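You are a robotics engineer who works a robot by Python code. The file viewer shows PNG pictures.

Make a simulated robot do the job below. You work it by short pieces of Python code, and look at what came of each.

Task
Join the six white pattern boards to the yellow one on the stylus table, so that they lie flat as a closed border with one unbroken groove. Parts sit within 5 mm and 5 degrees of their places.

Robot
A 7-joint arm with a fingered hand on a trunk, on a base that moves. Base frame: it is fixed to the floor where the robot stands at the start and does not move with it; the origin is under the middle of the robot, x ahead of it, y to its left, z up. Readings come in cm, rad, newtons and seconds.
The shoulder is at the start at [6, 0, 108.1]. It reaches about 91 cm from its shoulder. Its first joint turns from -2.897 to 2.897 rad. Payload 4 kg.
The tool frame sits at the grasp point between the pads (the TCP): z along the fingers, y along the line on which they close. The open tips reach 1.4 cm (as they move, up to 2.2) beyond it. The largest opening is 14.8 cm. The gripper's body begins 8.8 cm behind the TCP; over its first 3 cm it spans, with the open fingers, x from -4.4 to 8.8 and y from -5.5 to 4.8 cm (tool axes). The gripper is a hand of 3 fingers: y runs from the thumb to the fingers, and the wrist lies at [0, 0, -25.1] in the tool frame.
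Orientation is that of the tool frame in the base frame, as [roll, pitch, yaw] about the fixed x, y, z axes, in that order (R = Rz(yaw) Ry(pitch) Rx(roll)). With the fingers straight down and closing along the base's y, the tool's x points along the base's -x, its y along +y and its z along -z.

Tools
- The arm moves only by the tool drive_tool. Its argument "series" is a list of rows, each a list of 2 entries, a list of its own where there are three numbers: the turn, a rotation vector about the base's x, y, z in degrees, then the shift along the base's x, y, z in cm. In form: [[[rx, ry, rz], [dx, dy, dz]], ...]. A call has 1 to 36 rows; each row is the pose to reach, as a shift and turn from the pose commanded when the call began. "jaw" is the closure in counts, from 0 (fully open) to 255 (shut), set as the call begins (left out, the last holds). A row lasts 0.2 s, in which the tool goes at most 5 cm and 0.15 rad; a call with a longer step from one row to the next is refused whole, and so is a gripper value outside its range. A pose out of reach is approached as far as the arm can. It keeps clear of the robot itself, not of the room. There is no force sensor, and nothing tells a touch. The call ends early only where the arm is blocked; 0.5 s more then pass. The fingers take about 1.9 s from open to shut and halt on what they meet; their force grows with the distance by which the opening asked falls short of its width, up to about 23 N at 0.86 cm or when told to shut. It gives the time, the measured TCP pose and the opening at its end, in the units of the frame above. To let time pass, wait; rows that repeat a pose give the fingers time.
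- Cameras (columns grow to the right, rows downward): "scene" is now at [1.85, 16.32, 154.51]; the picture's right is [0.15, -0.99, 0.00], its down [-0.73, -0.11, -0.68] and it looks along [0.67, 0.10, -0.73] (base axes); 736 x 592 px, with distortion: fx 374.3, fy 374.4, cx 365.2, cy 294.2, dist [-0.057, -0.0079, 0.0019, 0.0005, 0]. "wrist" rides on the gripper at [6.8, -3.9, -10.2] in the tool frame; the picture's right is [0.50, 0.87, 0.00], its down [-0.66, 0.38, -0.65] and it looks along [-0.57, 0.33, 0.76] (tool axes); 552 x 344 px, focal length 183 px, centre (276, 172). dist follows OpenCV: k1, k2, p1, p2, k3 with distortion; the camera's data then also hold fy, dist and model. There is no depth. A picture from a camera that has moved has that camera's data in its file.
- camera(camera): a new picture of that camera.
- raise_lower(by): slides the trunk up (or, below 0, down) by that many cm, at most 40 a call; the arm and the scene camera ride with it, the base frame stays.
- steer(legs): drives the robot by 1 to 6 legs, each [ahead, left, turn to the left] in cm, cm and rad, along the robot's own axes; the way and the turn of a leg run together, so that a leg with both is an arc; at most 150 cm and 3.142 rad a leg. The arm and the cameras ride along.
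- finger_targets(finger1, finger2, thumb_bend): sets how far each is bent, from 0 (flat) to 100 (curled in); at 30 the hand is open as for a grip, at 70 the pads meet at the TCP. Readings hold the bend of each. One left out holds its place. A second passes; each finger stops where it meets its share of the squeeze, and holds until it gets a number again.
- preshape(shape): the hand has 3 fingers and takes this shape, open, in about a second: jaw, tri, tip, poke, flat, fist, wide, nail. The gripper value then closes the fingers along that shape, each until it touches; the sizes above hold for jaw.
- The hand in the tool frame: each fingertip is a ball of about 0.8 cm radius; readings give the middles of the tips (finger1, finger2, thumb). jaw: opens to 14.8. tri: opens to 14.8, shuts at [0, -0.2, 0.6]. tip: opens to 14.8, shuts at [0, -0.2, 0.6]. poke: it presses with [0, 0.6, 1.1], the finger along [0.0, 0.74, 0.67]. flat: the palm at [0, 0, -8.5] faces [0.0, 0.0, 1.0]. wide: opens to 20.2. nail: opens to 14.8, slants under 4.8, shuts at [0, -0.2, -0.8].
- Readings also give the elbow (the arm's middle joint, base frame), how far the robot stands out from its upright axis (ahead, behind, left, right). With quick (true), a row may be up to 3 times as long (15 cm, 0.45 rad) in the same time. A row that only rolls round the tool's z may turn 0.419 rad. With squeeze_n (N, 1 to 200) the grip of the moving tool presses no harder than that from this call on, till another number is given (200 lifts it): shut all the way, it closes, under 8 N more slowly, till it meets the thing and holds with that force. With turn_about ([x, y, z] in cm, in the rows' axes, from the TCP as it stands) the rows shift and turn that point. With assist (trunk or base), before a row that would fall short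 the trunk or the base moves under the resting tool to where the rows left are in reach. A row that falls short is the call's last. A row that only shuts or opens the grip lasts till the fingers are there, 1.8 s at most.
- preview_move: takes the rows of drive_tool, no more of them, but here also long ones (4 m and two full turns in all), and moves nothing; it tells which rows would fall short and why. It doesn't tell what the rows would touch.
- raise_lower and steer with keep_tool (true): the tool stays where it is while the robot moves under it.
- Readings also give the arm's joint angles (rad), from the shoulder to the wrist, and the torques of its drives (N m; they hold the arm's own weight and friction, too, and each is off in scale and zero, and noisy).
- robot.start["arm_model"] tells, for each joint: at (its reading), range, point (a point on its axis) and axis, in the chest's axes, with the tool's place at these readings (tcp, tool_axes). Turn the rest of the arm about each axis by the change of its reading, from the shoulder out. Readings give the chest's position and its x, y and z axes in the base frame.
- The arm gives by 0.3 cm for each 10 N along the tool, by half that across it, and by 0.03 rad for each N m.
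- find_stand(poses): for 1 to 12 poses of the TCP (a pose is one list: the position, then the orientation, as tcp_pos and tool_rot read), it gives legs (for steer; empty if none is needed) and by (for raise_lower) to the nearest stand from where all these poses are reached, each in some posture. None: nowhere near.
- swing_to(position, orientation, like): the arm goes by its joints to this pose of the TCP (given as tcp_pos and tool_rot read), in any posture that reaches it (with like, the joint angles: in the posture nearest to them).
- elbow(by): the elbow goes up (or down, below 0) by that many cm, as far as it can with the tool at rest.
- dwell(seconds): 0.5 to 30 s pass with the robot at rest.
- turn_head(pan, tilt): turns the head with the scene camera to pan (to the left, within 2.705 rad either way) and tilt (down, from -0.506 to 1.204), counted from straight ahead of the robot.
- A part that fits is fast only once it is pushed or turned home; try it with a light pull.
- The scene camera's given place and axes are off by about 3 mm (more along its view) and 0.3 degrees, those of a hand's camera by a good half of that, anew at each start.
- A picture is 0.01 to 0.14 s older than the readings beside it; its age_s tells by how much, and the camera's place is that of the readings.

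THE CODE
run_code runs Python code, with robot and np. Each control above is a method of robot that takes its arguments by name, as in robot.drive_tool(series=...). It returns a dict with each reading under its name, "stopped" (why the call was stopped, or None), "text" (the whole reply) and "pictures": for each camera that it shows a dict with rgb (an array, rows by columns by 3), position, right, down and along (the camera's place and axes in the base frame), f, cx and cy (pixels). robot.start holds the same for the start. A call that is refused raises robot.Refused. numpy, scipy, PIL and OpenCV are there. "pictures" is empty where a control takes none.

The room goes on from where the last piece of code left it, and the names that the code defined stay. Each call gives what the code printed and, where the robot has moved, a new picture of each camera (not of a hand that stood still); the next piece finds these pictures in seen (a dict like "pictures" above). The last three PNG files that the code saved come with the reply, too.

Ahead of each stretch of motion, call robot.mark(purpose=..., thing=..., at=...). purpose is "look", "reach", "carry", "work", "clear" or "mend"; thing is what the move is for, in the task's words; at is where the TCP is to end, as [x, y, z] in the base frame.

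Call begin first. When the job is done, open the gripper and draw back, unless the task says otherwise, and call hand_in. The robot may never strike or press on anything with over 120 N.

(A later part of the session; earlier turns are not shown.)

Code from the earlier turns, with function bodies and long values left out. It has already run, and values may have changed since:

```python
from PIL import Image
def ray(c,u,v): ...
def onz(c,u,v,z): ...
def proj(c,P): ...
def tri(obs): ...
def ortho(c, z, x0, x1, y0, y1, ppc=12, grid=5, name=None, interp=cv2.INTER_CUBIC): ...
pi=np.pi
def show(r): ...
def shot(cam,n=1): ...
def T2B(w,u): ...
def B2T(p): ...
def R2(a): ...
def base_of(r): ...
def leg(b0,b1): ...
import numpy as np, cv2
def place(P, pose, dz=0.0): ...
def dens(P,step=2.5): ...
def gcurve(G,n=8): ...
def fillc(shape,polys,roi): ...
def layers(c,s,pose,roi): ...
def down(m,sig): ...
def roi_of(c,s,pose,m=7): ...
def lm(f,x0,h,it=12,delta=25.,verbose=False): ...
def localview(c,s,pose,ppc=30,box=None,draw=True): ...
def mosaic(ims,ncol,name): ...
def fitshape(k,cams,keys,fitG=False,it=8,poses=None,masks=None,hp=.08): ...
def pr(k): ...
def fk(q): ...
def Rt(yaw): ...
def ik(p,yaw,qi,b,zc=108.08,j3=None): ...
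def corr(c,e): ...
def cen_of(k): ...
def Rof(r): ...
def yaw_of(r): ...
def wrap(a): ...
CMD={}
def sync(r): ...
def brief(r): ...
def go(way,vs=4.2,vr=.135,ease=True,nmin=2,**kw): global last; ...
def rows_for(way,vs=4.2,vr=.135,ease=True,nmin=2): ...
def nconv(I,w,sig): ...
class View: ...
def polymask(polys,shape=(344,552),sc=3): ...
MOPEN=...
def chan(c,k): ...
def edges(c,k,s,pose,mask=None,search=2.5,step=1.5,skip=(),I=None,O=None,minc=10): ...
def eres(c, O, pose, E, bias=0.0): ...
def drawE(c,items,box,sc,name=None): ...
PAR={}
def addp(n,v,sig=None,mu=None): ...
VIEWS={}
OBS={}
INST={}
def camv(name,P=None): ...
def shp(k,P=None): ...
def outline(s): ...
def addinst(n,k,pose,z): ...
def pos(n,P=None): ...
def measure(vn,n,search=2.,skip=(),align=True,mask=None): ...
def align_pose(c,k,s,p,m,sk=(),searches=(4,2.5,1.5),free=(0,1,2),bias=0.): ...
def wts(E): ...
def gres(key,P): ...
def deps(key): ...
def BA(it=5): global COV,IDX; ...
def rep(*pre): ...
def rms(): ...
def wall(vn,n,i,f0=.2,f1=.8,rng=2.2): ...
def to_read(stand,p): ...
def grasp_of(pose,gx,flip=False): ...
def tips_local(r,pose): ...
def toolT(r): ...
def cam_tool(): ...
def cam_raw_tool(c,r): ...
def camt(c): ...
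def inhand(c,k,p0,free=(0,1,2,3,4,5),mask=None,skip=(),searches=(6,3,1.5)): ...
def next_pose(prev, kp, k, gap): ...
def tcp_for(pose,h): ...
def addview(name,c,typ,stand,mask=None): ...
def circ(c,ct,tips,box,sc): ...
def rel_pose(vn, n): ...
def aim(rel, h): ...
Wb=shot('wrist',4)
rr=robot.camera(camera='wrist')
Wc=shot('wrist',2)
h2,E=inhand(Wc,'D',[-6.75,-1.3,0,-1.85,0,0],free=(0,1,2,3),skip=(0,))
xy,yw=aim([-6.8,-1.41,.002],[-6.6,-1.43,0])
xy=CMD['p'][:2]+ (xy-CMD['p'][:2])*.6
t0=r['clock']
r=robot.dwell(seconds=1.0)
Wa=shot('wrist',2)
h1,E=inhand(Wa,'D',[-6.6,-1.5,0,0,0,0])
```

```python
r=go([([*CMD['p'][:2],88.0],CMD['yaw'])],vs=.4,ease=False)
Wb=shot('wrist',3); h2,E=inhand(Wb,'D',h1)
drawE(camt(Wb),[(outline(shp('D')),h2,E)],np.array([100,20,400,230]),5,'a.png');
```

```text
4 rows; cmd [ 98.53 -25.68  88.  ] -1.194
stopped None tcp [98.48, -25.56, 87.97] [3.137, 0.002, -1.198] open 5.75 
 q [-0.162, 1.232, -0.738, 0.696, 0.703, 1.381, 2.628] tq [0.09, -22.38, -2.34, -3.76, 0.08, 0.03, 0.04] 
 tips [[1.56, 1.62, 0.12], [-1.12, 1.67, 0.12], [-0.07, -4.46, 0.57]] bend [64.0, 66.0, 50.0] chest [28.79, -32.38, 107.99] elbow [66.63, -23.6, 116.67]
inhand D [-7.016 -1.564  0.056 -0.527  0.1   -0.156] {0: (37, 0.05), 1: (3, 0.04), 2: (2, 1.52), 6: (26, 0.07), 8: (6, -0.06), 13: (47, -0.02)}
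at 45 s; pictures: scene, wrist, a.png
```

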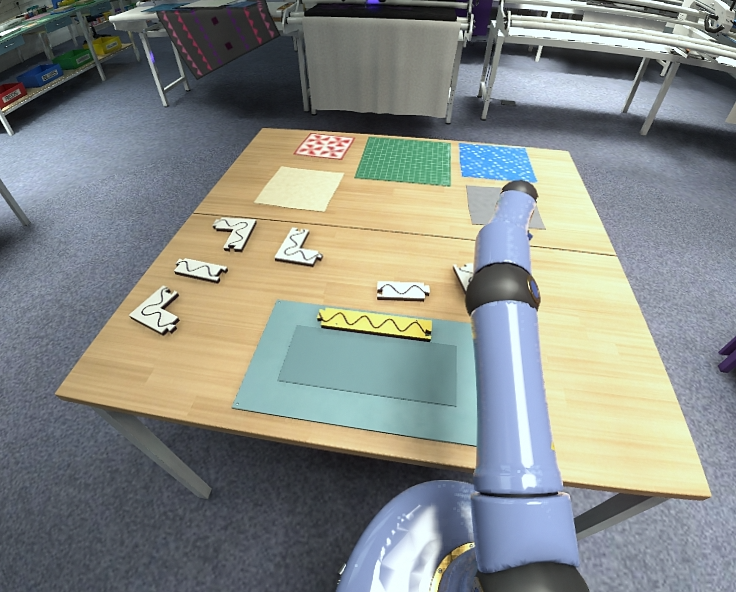

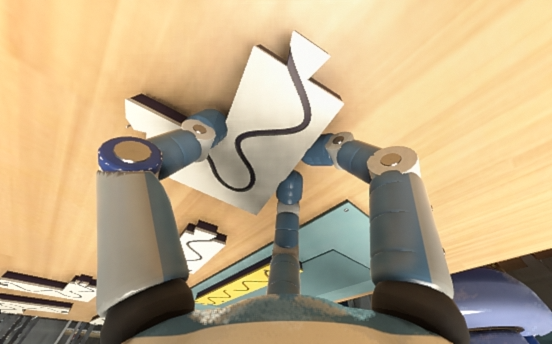

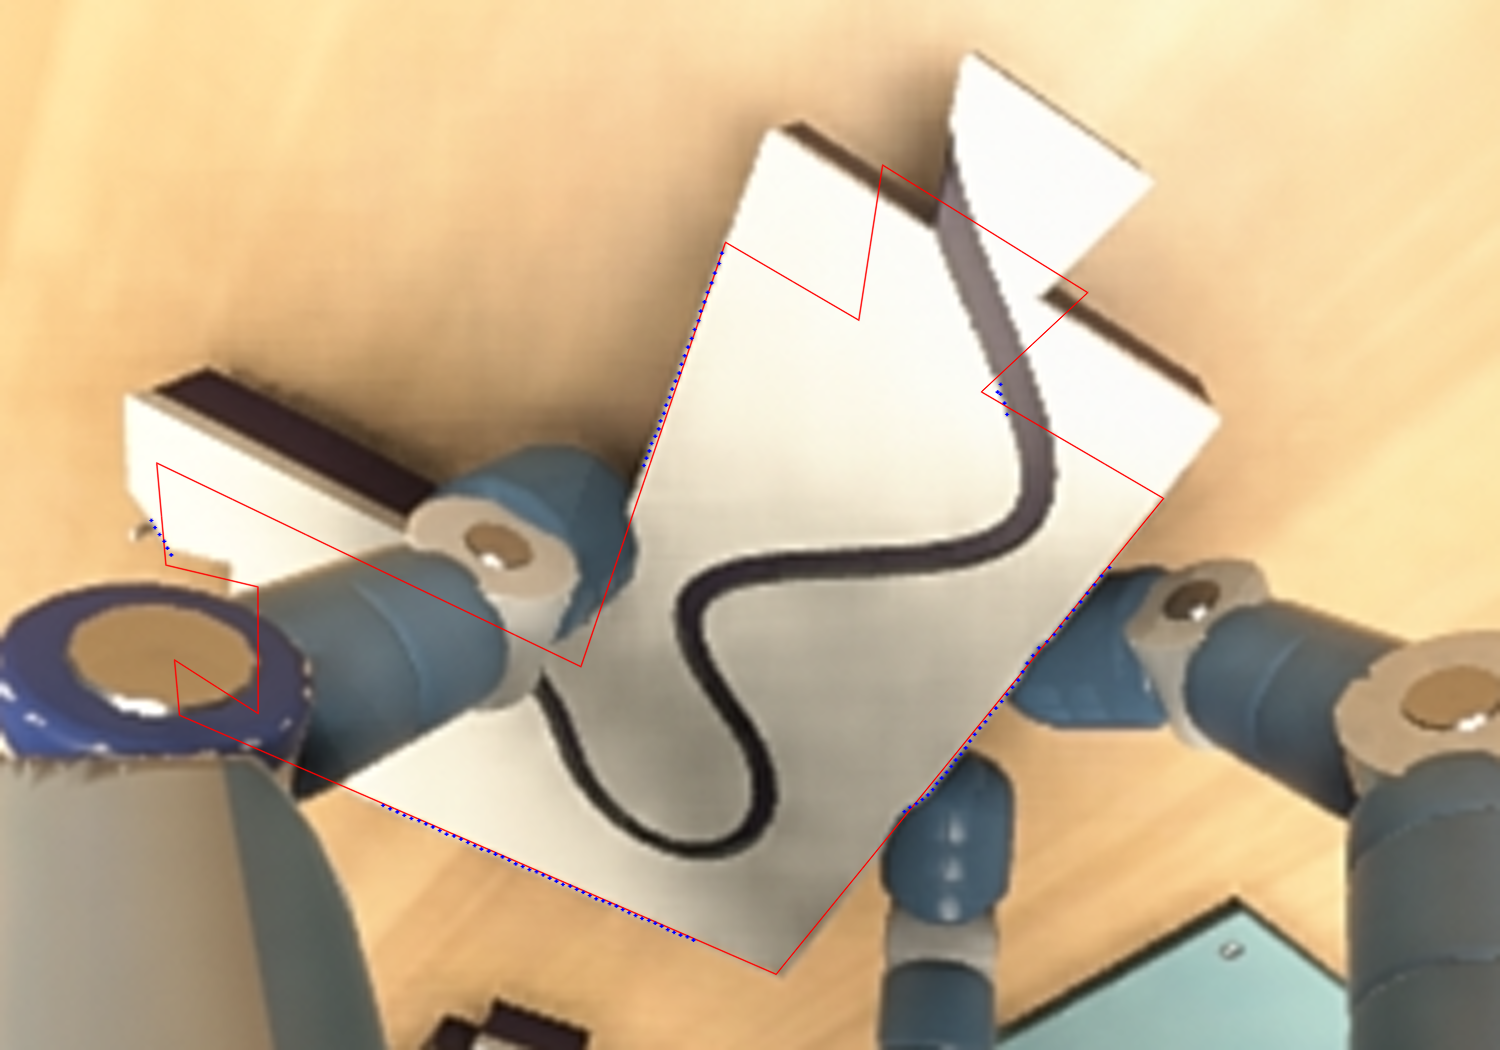

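```python
r=go([([*CMD['p'][:2],86.85],CMD['yaw'])],vs=.4,ease=False)
r=go([(CMD['p'],CMD['yaw'])],nmin=1,jaw=76)
Wb=shot('wrist',3)
Image.fromarray(Wb['rgb']).resize((1656,1032),Image.LANCZOS).save('b.png')
h2,E=inhand(Wb,'D',[-6.6,-1.6,0,-.35,0,0],mask=MOPEN,free=(0,1,2),searches=(12,8,4,2))
h2,E=inhand(Wb,'D',h2,mask=MOPEN)
drawE(camt(Wb),[(outline(shp('D')),h2,E)],np.array([100,20,400,230]),5,'a.png');
```

```text
3 rows; cmd [ 98.53 -25.68  86.85] -1.194
stopped None tcp [98.65, -25.59, 87.12] [-3.138, 0.003, -1.197] open 5.67 
 q [-0.168, 1.234, -0.731, 0.728, 0.709, 1.346, 2.618] tq [-0.65, -19.93, -1.63, -2.42, -0.02, 0.1, 0.01] 
 tips [[1.7, 1.58, 0.3], [-1.28, 1.4, 0.31], [-0.06, -4.62, 0.57]] bend [64.0, 66.0, 49.0] chest [28.75, -32.38, 108.0] elbow [66.27, -23.36, 116.46]
1 rows; cmd [ 98.53 -25.68  86.85] -1.194
stopped None tcp [98.47, -25.56, 86.86] [3.135, 0.002, -1.196] open 10.41 
 q [-0.164, 1.243, -0.733, 0.71, 0.705, 1.36, 2.625] tq [-0.2, -22.06, -2.29, -3.23, 0.05, -0.04, 0.01] 
 tips [[5.17, 2.98, 0.61], [-5.12, 3.05, 0.7], [0.01, -6.06, 0.58]] bend [42.0, 42.0, 41.0] chest [28.78, -32.37, 107.99] elbow [66.35, -23.51, 116.2]
inhand D [-6.035 -1.175  0.036 -0.35   0.     0.   ] {0: (91, -0.22), 1: (25, 0.1), 2: (19, 0.1), 3: (28, -0.19), 5: (19, -0.07), 6: (69, -0.07), 7: (33, -0.24), 8: (14, -0.51), 9: (5, 0.27), 13: (71, -0.56)}
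inhand D [-6.033e+00 -1.194e+00  3.700e-02 -3.970e-01  7.000e-03  6.000e-03] {0: (91, -0.04), 1: (25, 0.11), 2: (19, 0.09), 3: (28, -0.07), 5: (19, 0.11), 6: (69, 0.03), 7: (34, -0.09), 8: (14, -0.34), 9: (6, 0.41), 13: (72, 0.02)}
at 48 s; pictures: scene, wrist, b.png, a.png
```

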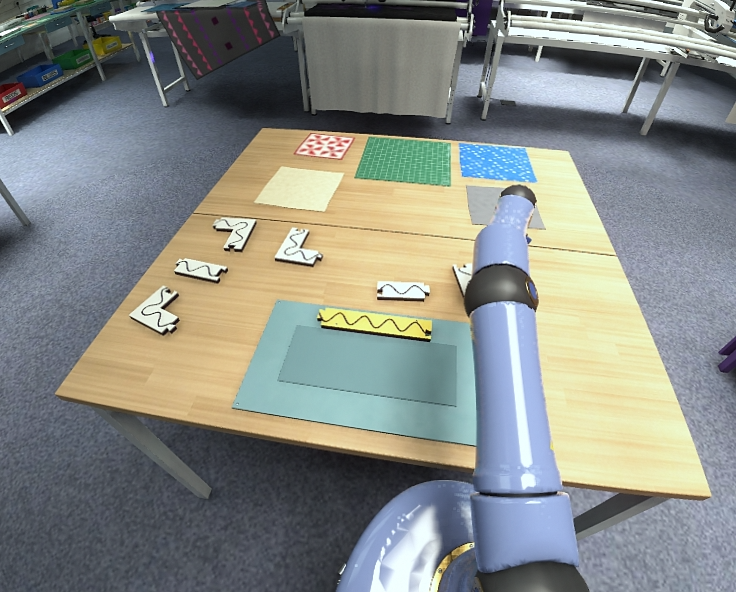

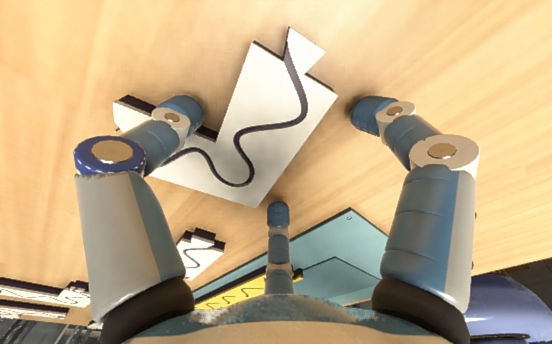

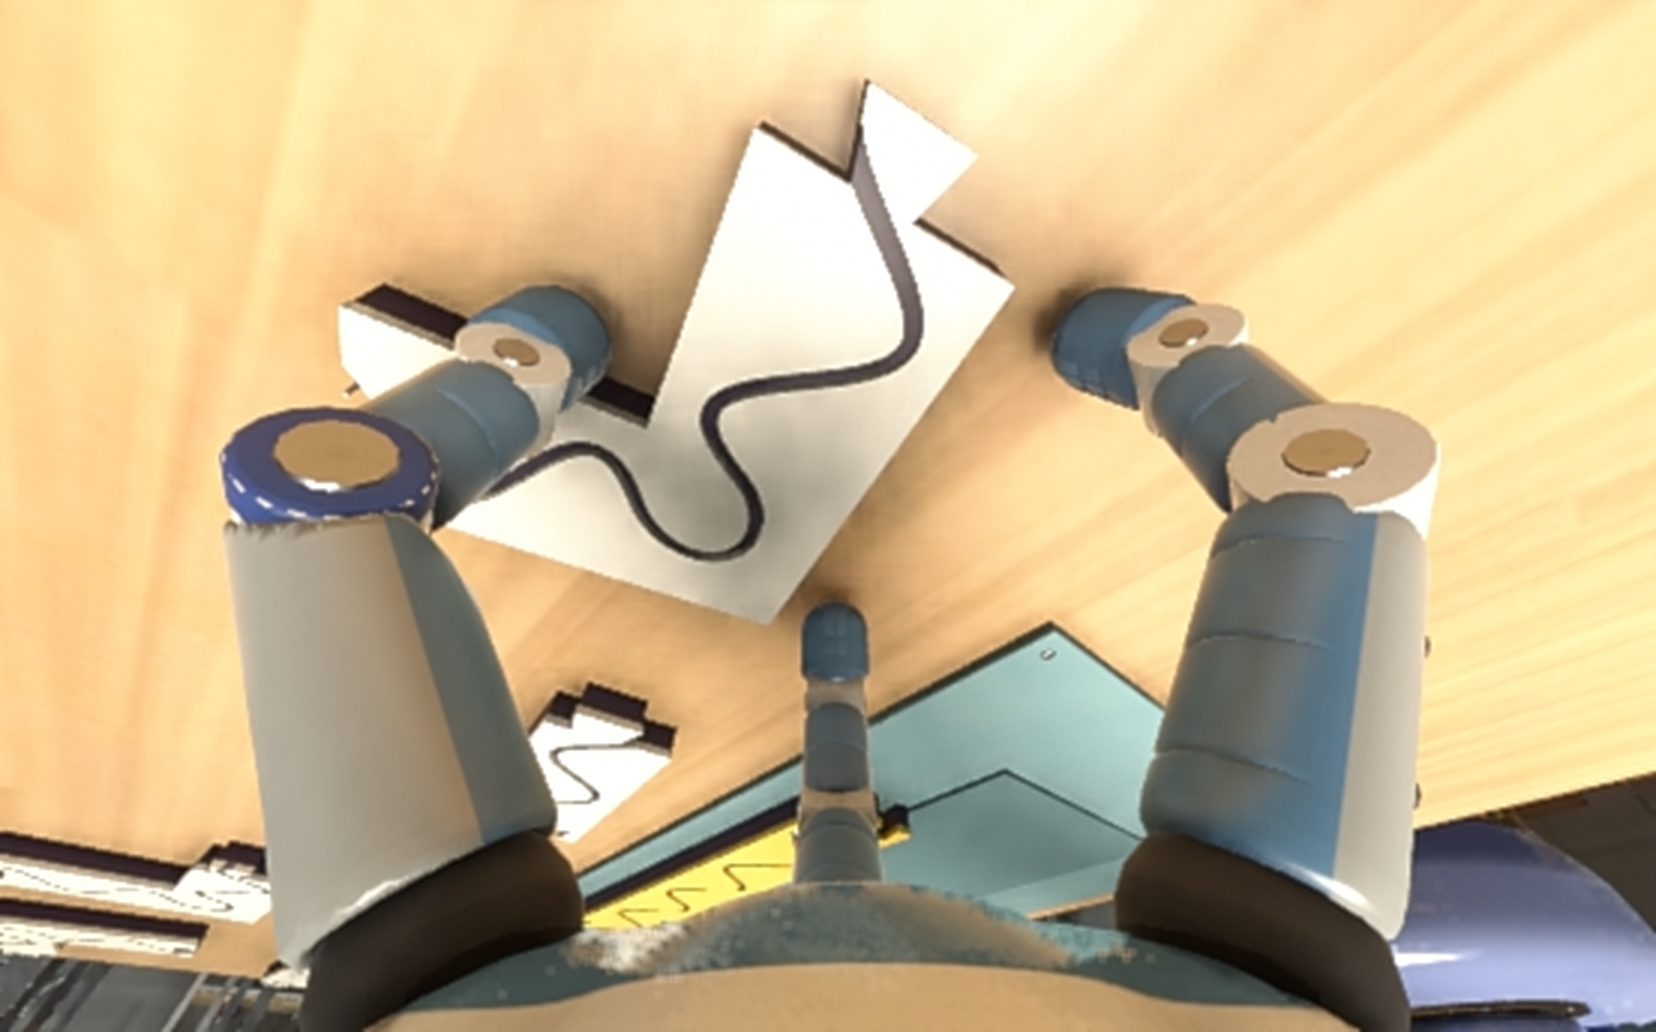

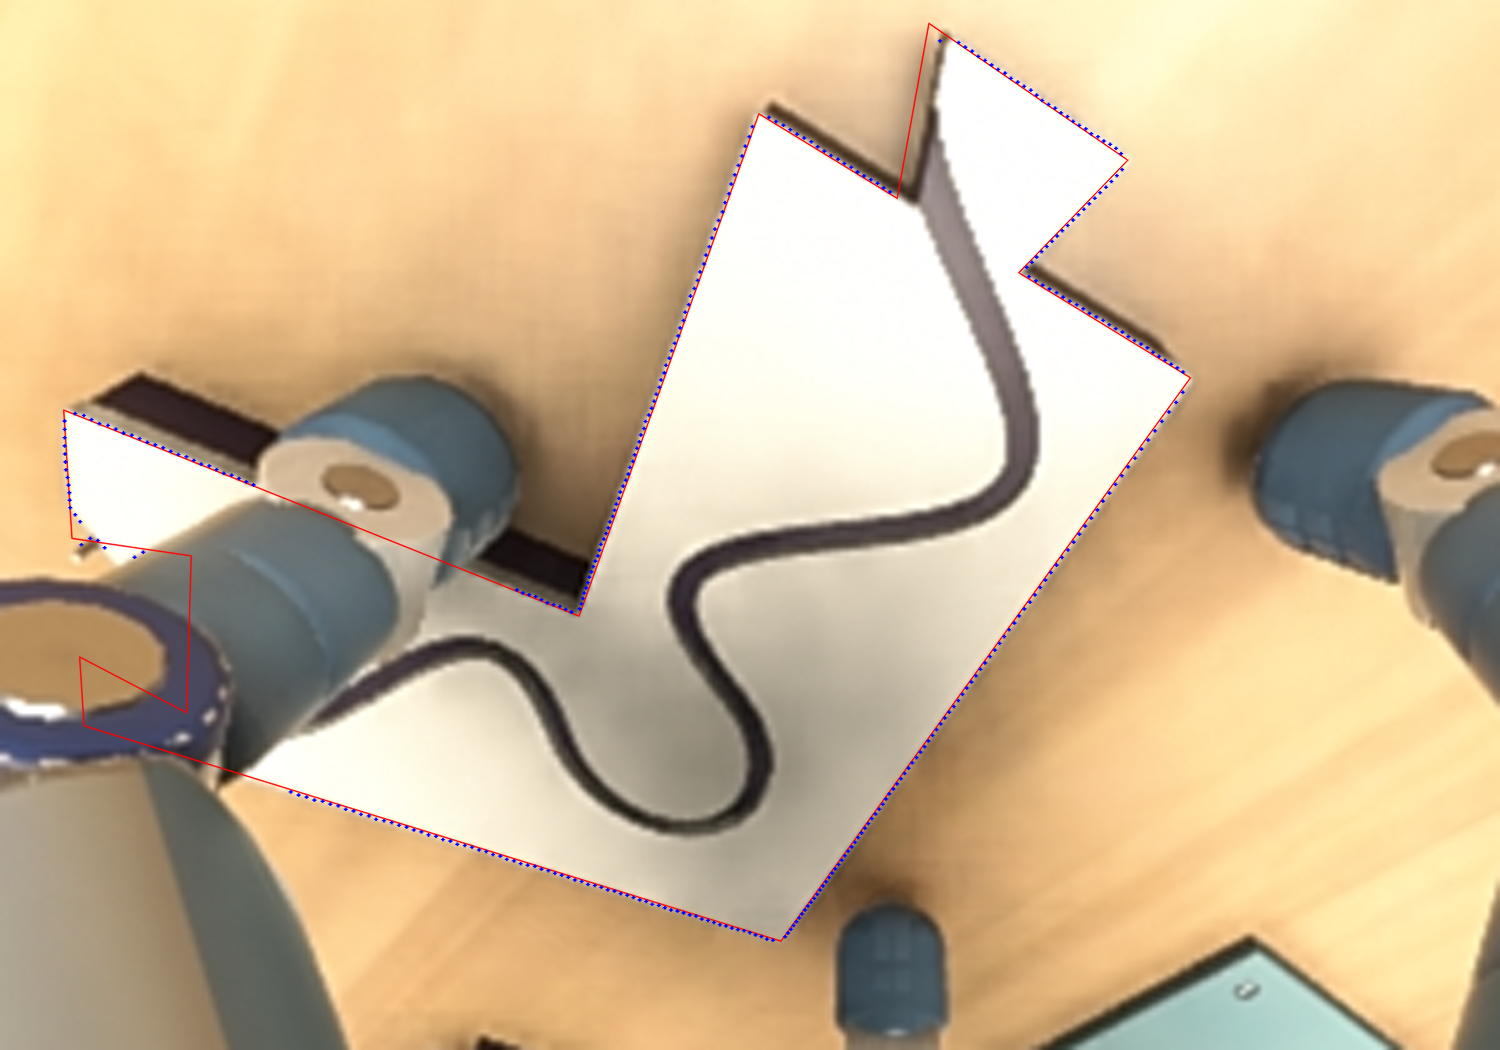

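```python
xy,yw=aim(h2,[-6.5,-1.43,0])
r=go([([*xy,86.56],yw)],vs=.4,squeeze_n=12)
r=robot.finger_targets(finger1=50.5,finger2=50.5,thumb_bend=58); brief(r); last=r
r=robot.dwell(seconds=.6); brief(r); last=r
Wa=shot('wrist',2); h1,E=inhand(Wa,'D',[-6.5,-1.4,0,-.1,0,0])
drawE(camt(Wa),[(outline(shp('D')),h1,E)],np.array([100,20,400,230]),5,'a.png');
```

```text
2 rows; cmd [ 99.12 -25.88  86.56] -1.157
stopped None tcp [98.96, -25.78, 86.6] [-3.141, 0.001, -1.156] open 10.4 
 q [-0.143, 1.267, -0.724, 0.66, 0.703, 1.367, 2.597] tq [0.16, -22.02, -2.28, -3.01, 0.07, -0.07, 0.07] 
 tips [[5.17, 2.98, 0.61], [-5.12, 3.05, 0.7], [0.0, -5.97, 0.58]] bend [42.0, 42.0, 42.0] chest [28.79, -32.38, 107.99] elbow [66.7, -23.8, 115.36]
stopped None tcp [98.95, -25.79, 86.63] [-3.141, -0.001, -1.158] open 5.97 
 q [-0.143, 1.265, -0.724, 0.661, 0.703, 1.367, 2.597] tq [0.3, -21.57, -2.04, -3.06, 0.05, -0.04, 0.05] 
 tips [[4.09, 2.52, 0.61], [-4.02, 2.59, 0.54], [0.03, -3.76, 0.69]] bend [49.0, 49.0, 54.0] chest [28.78, -32.37, 107.99] elbow [66.7, -23.8, 115.36]
stopped None tcp [98.93, -25.79, 86.64] [-3.141, 0.001, -1.158] open 5.95 
 q [-0.143, 1.265, -0.724, 0.66, 0.703, 1.367, 2.597] tq [0.19, -21.19, -1.91, -3.37, 0.12, -0.14, 0.04] 
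 tips [[4.03, 2.35, 0.67], [-3.87, 2.41, 0.67], [0.03, -3.87, 0.72]] bend [49.0, 49.0, 54.0] chest [28.77, -32.38, 107.99] elbow [66.7, -23.8, 115.36]
inhand D [-6.466e+00 -1.839e+00  5.000e-03 -1.700e-01  4.000e-03 -2.000e-03] {0: (38, -0.04), 1: (17, 0.06), 2: (18, 0.08), 3: (27, -0.02), 5: (18, 0.11), 6: (57, 0.05), 7: (25, -0.08), 8: (13, -0.17), 13: (61, 0.01)}
at 50 s; pictures: scene, wrist, a.png
```

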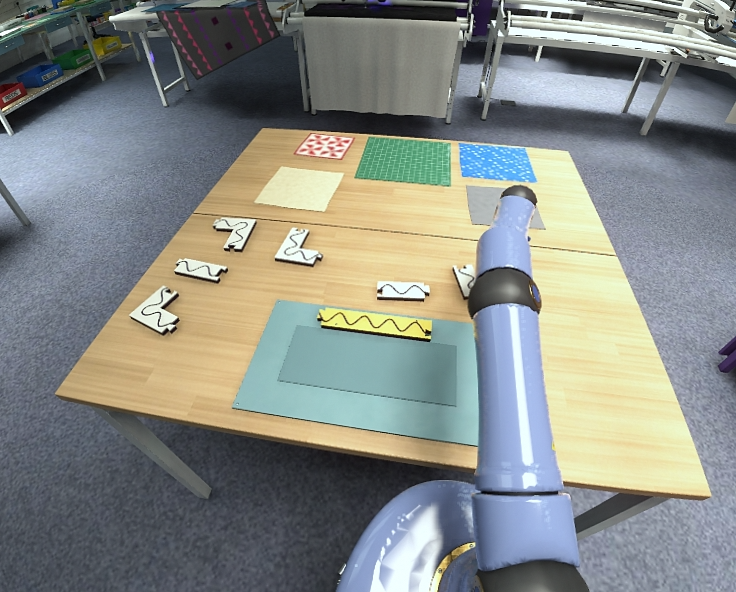

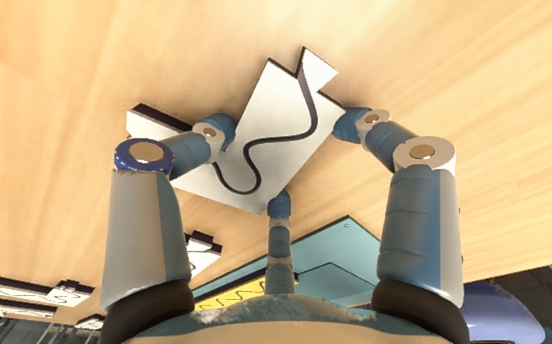

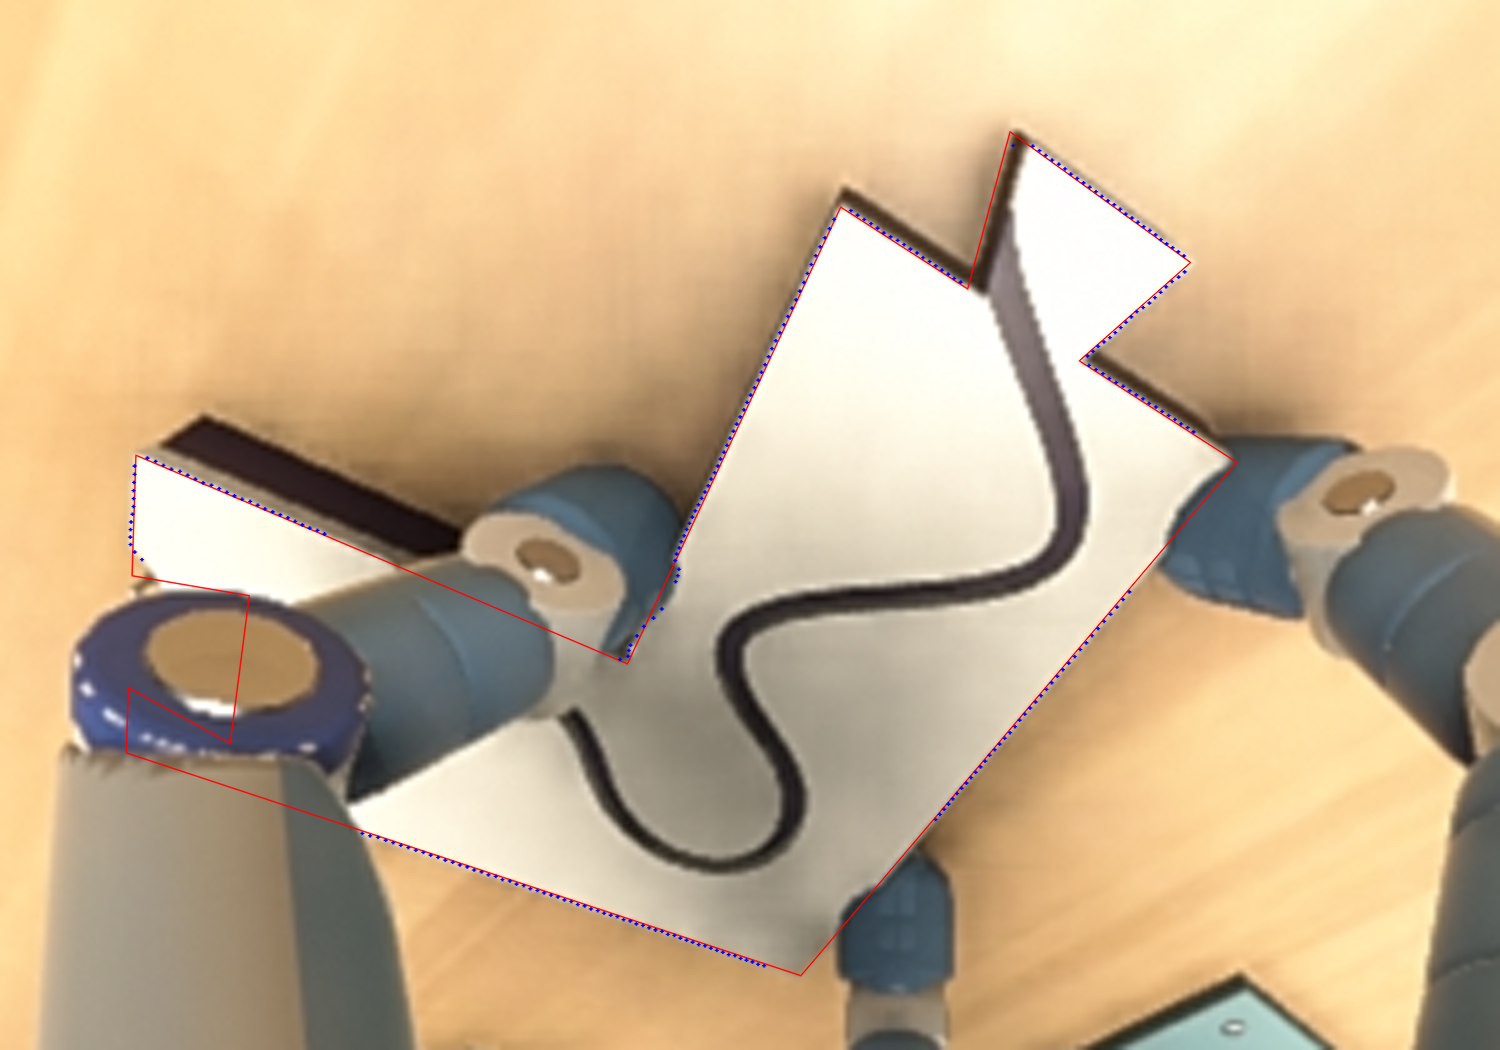

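```python
MSHUT=polymask([[(338,460),(375,415),(480,412),(575,395),(578,372),(630,345),(675,338),(705,365),(712,395),(685,445),(640,490),(510,540),(545,620),(580,830),(590,940),(590,1032),(300,1032)],
 [(800,610),(825,572),(855,570),(876,600),(888,890),(1130,930),(1130,1032),(560,1032),(560,930),(792,885)],
 [(994,385),(1010,350),(1045,320),(1110,322),(1165,332),(1170,362),(1250,408),(1335,412),(1370,450),(1395,900),(1395,1032),(1112,1032),(1115,870),(1130,800),(1175,520),(1085,445),(1010,420)]])
r=go([([*CMD['p'][:2],88.6],CMD['yaw'])],vs=.55,ease=False)
Wb=shot('wrist',3); h2,E=inhand(Wb,'D',h1)
drawE(camt(Wb),[(outline(shp('D')),h2,E)],np.array([100,20,400,230]),5,'a.png');
```

```text
4 rows; cmd [ 99.12 -25.88  88.6 ] -1.157
stopped None tcp [99.11, -25.89, 88.67] [-3.141, -0.001, -1.158] open 5.95 
 q [-0.138, 1.241, -0.728, 0.646, 0.693, 1.401, 2.604] tq [0.37, -22.41, -2.2, -3.91, 0.07, 0.03, -0.01] 
 tips [[4.07, 2.32, 0.55], [-3.9, 2.28, 0.78], [-0.01, -4.04, 0.74]] bend [49.0, 49.0, 54.0] chest [28.78, -32.38, 107.99] elbow [66.74, -24.08, 116.58]
inhand D [-6.469e+00 -1.792e+00  4.000e-03 -2.280e-01  1.300e-02 -4.000e-03] {0: (42, -0.05), 1: (19, 0.12), 2: (18, 0.19), 3: (26, -0.08), 5: (18, 0.15), 6: (37, 0.06), 7: (30, -0.06), 8: (13, -0.24), 13: (47, 0.02)}
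at 51 s; pictures: scene, wrist, a.png
```

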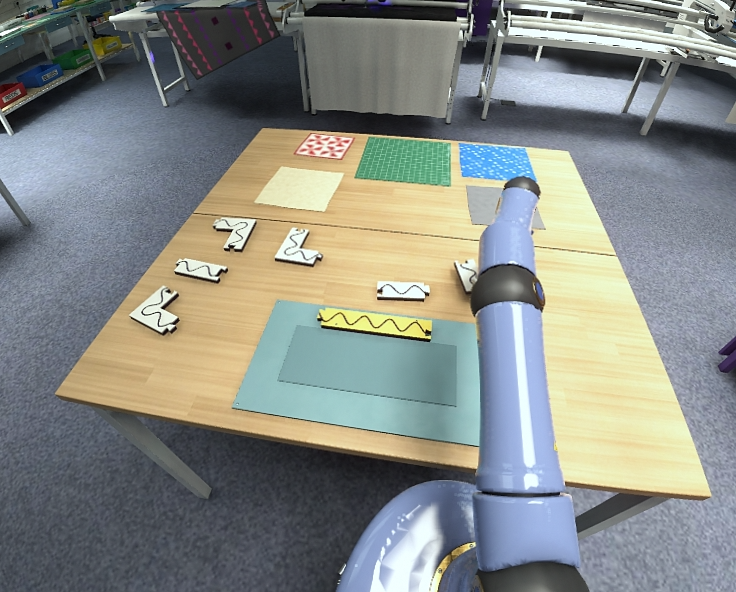

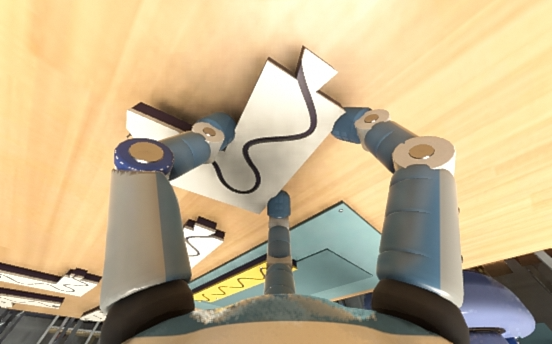

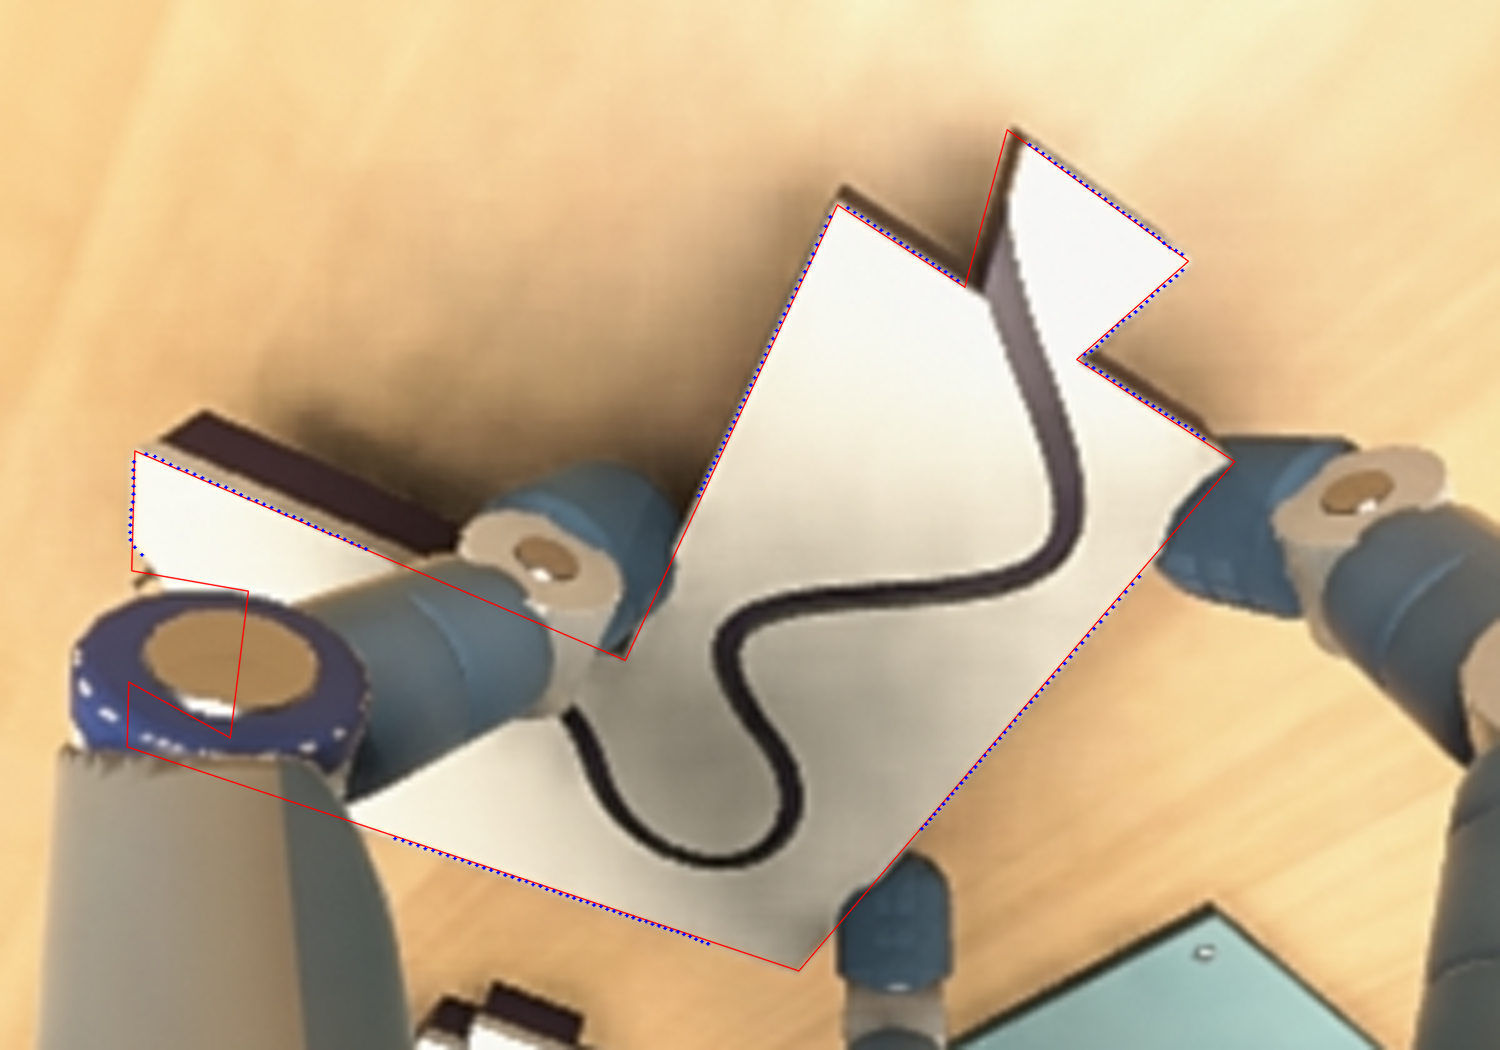

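```python
hD=h2
tD=to_read('2',next_pose(pos('Y'),'Y','D',.1)); P,yw=tcp_for(tD,hD); print(tD,P,yw)
y0=CMD['yaw']; y1=y0+(yw-y0)%(2*pi)
way=[(CMD['p']+[-2,2,2.2],y0+.3),(P+[1.5,-2.5,3.5],y1-.25),(P+[0,0,2.3],y1)]
robot.mark(purpose='carry',thing='white corner board to the yellow board\'s tab',at=P.tolist())
r=go(way,vs=2.5,vr=.145)
W10=shot('wrist',4)
hD,E=inhand(W10,'D',hD)
Image.fromarray(W10['rgb']).resize((1656,1032),Image.LANCZOS).save('a.png')
```

```text
[np.float64(78.89032056688201), np.float64(21.5718547767999), np.float64(3.2920724226907216), np.float64(87.05230505280409)] [72.75330737 18.8526393  87.28061973] 3.2884222654395536
32 rows; cmd [72.75 18.85 89.58] -2.995
stopped None tcp [72.75, 18.96, 89.49] [3.139, -0.003, -2.998] open 5.91 
 q [-0.733, 1.065, 0.086, 0.824, -0.075, 1.257, -0.761] tq [0.47, -22.4, 1.14, -4.73, 0.09, 0.05, 0.06] 
 tips [[3.87, 2.27, 0.59], [-3.9, 2.28, 0.78], [-0.01, -4.04, 0.74]] bend [50.0, 50.0, 54.0] chest [28.59, -32.17, 108.12] elbow [54.26, -6.83, 121.25]
inhand D [-6.476e+00 -1.742e+00  3.000e-03 -2.550e-01  2.100e-02 -6.000e-03] {0: (48, -0.05), 1: (19, -0.07), 2: (18, 0.03), 3: (27, 0.11), 5: (18, -0.08), 6: (37, 0.02), 7: (31, -0.01), 8: (13, -0.06), 13: (60, 0.04)}
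at 58 s; pictures: scene, wrist, a.png
```

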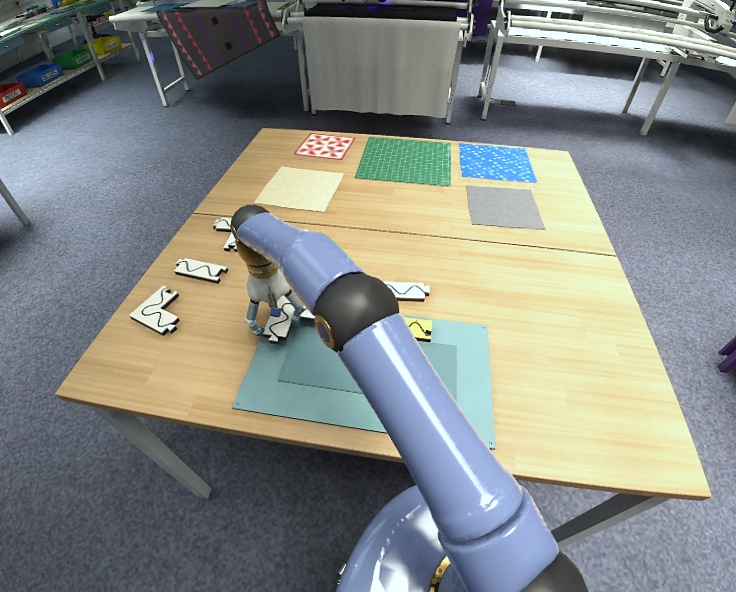

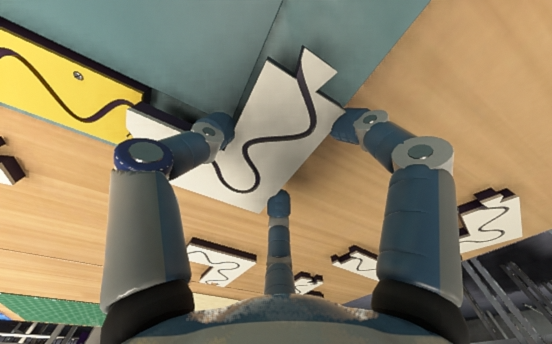

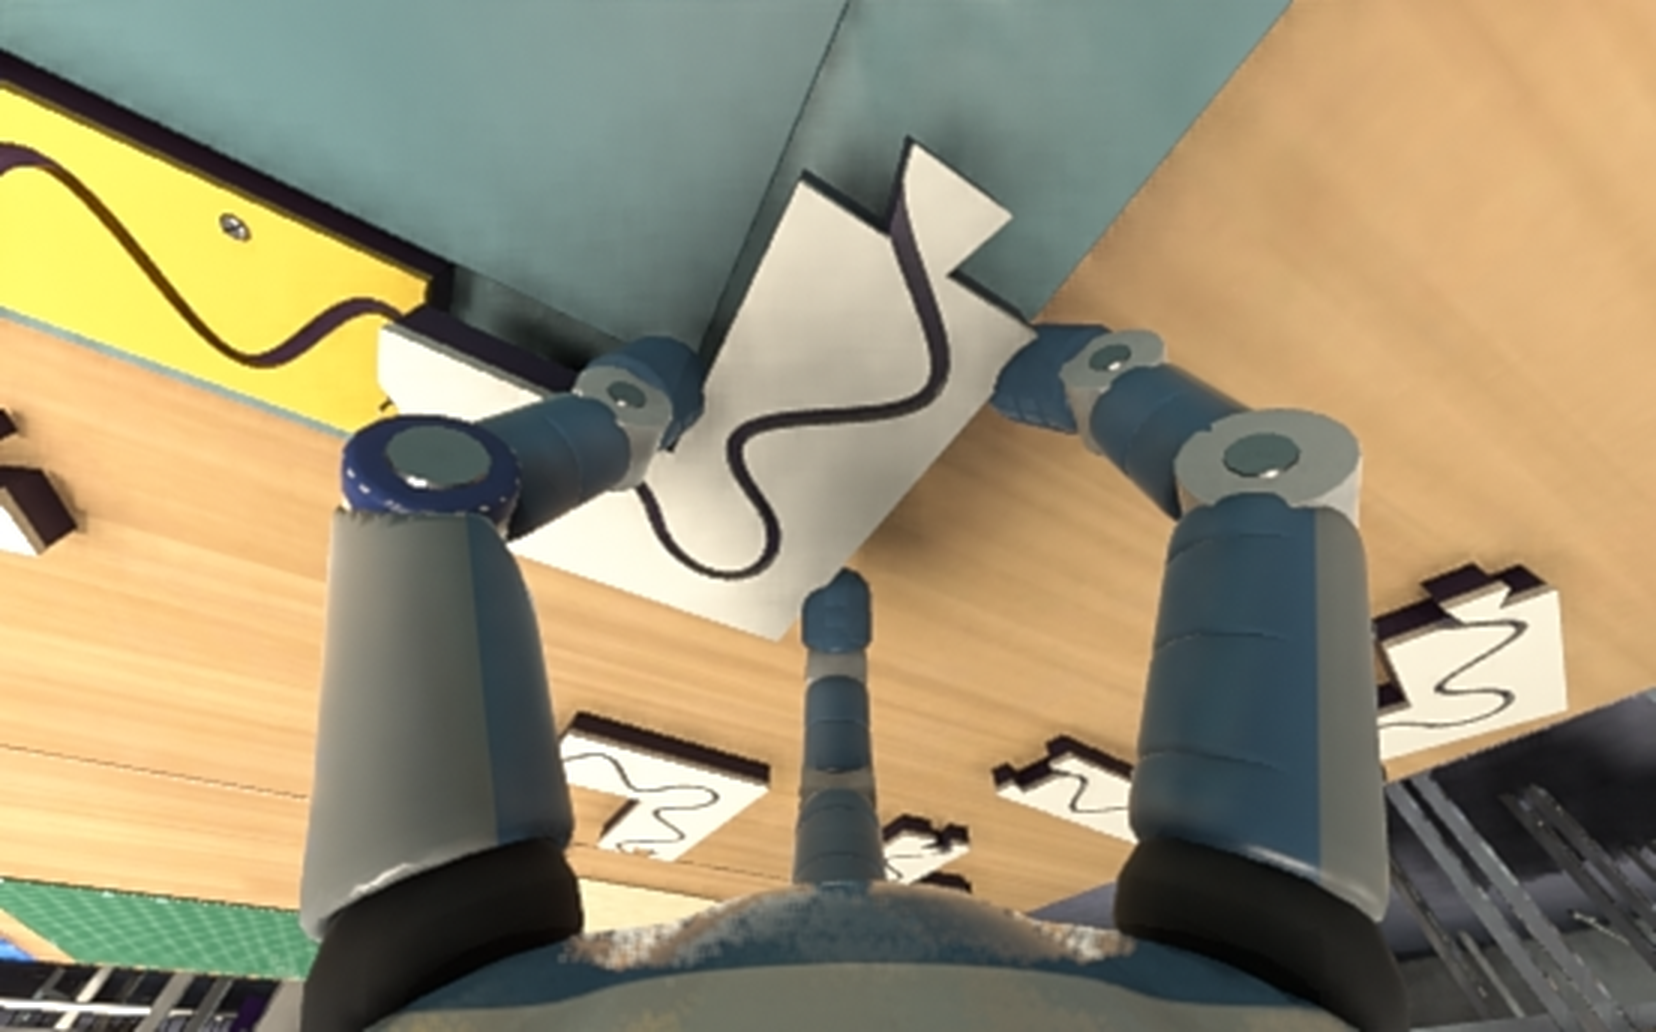

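```python
def silmask(c,s,pose,grow=3):
    O=dens(outline(s),1.); a=proj(c,place(O,pose)); b=proj(c,place(O,pose,-1.3)); m=np.zeros(c['rgb'].shape[:2],np.uint8)
    ok=((place(O,pose)-c['position'])@c['along']>1.5); a=a[ok];b=b[ok]
    cv2.fillPoly(m,[a.round().astype(np.int32)],1)
    for i in range(len(a)): cv2.fillPoly(m,[np.array([a[i-1],a[i],b[i],b[i-1]]).round().astype(np.int32)],1)
    return cv2.dilate(m,np.ones((2*grow+1,2*grow+1),np.uint8))==0
def texshift(v1,n1,v2,n2,box,ppc=30,ch=1):
    # shift (cm, board axes) of the top's pattern in view 2 against view 1
    ims=[];ms=[]
    for v,n in((v1,n1),(v2,n2)):
        c=dict(camv(v)); k=INST[n][0]; ims.append(localview(c,shp(k),pos(n),ppc,box,draw=False)[...,ch].astype(np.float32))
        m=VIEWS[v]['mask']; c['rgb']=(np.ones(c['rgb'].shape[:2],bool) if m is None else m).astype(np.uint8)*255
        ms.append(localview(c,shp(k),pos(n),ppc,box,draw=False)>250)
    m=cv2.erode((ms[0]&ms[1]).astype(np.uint8),np.ones((9,9),np.uint8))
    f=[cv2.GaussianBlur(i,(0,0),2) for i in ims]; f=[i/(cv2.GaussianBlur(cv2.dilate(i,np.ones((25,25),np.uint8)),(0,0),5)+1) for i in f]
    cc,M=cv2.findTransformECC(f[0],f[1],np.eye(2,3,dtype=np.float32),cv2.MOTION_TRANSLATION,(3,100,1e-6),m,1)
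    return round(float(M[0,2]/ppc),3),round(float(-M[1,2]/ppc),3),round(cc,3)
addview('W10',W10,'W','2',MSHUT&silmask(camt(W10),shp('D'),hD,1))
for i in range(2):
    for n in 'YFCMBE': measure('W10',n,3 if i==0 else 1.6)
    BA(2)
rep('m.W.','z.','W','Y.','v.W10.')
print('tex',texshift('W7','Y','W10','Y',(16,24.6,.4,4.8)))
rY=rel_pose('W10','Y'); print(rY.round(3))
def P3(pose,q,dz=0): return place(np.array(q,float),pose,dz)
def joint(hm,km,rf,kf,gap,socket_moves=True):
    # error of the held board (hm) against its place at the fixed one (rf), in the fixed one's axes at the joint
    W=PAR['W']; sm,sf=shp(km),shp(kf)
    sock=lambda s:([W/2,s['Ls']],-pi/2) if s.get('Ls') else ([0,W/2],0.)
    tab=lambda s:([s['L'],W/2],0.)
    (qm,am),(qf,af)=(sock(sm),tab(sf)) if socket_moves else (tab(sm),sock(sf))
    A=P3(hm,qm)[0];B=P3(rf,qf)[0]; ang=rf[2]+af
    if len(hm)>4: A[:2]+=R2(hm[2])@np.array(hm[4:6])*.65
    d=R2(-ang)@(A-B)[:2]; d[0]-=gap if socket_moves else -gap
    return dict(err=d,dang=wrap(hm[2]+am-ang),dz=A[2]-B[2],A=A,ang=ang)
J=joint(hD,'D',rY,'Y',0); print(J)
drawE(camv('W10'),[(outline(shp('Y')),pos('Y'),OBS[('W10','Y')])],np.array([0,10,220,160]),7,'a.png')
t=[localview(camv(v),shp('Y'),pos('Y')[:3]+[pos('Y')[3]-1.25],40,(20,38,-2,10),draw=False) for v in('W7','W10')]
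for o in t:
    for x in range(20,38): cv2.line(o,((x-20)*40,0),((x-20)*40,10),(255,0,0)); cv2.putText(o,str(x),((x-20)*40+2,22),0,.4,(255,0,0))
    for y in range(-2,10): cv2.line(o,(0,(10-y)*40),(10,(10-y)*40),(255,0,0)); cv2.putText(o,str(y),(12,(10-y)*40),0,.4,(255,0,0))
mosaic(t,2,'b.png')
```

```text
m.W. 0=-0.098(0.049) 1=0.029(0.097) 2=0.156(0.117) 3=-0.004(0.001) 4=0.001(0.001) 5=0.004(0.001)
z. T=86.532(0.146) Y=87.105(0.146) M=85.667(0.146)
W =5.184(0.010)
Y. L=24.910(0.035) tc=2.004(0.015) tn=2.097(0.048) tt=2.768(0.041) tl=1.329(0.012) sc=3.654(0.031) sn=1.227(0.125) st=2.128(0.130) sl=1.362(0.029)
v.W10. 0=0.094(0.052) 1=-0.032(0.044) 2=0.119(0.045) 3=-0.002(0.001) 4=-0.001(0.001) 5=-0.001(0.001)
tex (0.014, 0.015, 0.979)
[-6.6350e+00  3.4455e+01 -1.5630e+00 -2.3250e+00 -2.0000e-03  1.0000e-03]
{'err': array([ 0.23287982, -0.05536562]), 'dang': np.float64(-0.00499641167368825), 'dz': np.float64(2.032995487065427), 'A': array([-3.90143445,  9.33285843, -0.33543709]), 'ang': np.float64(-1.5629501178878278)}
at 58 s; pictures: a.png, b.png
```

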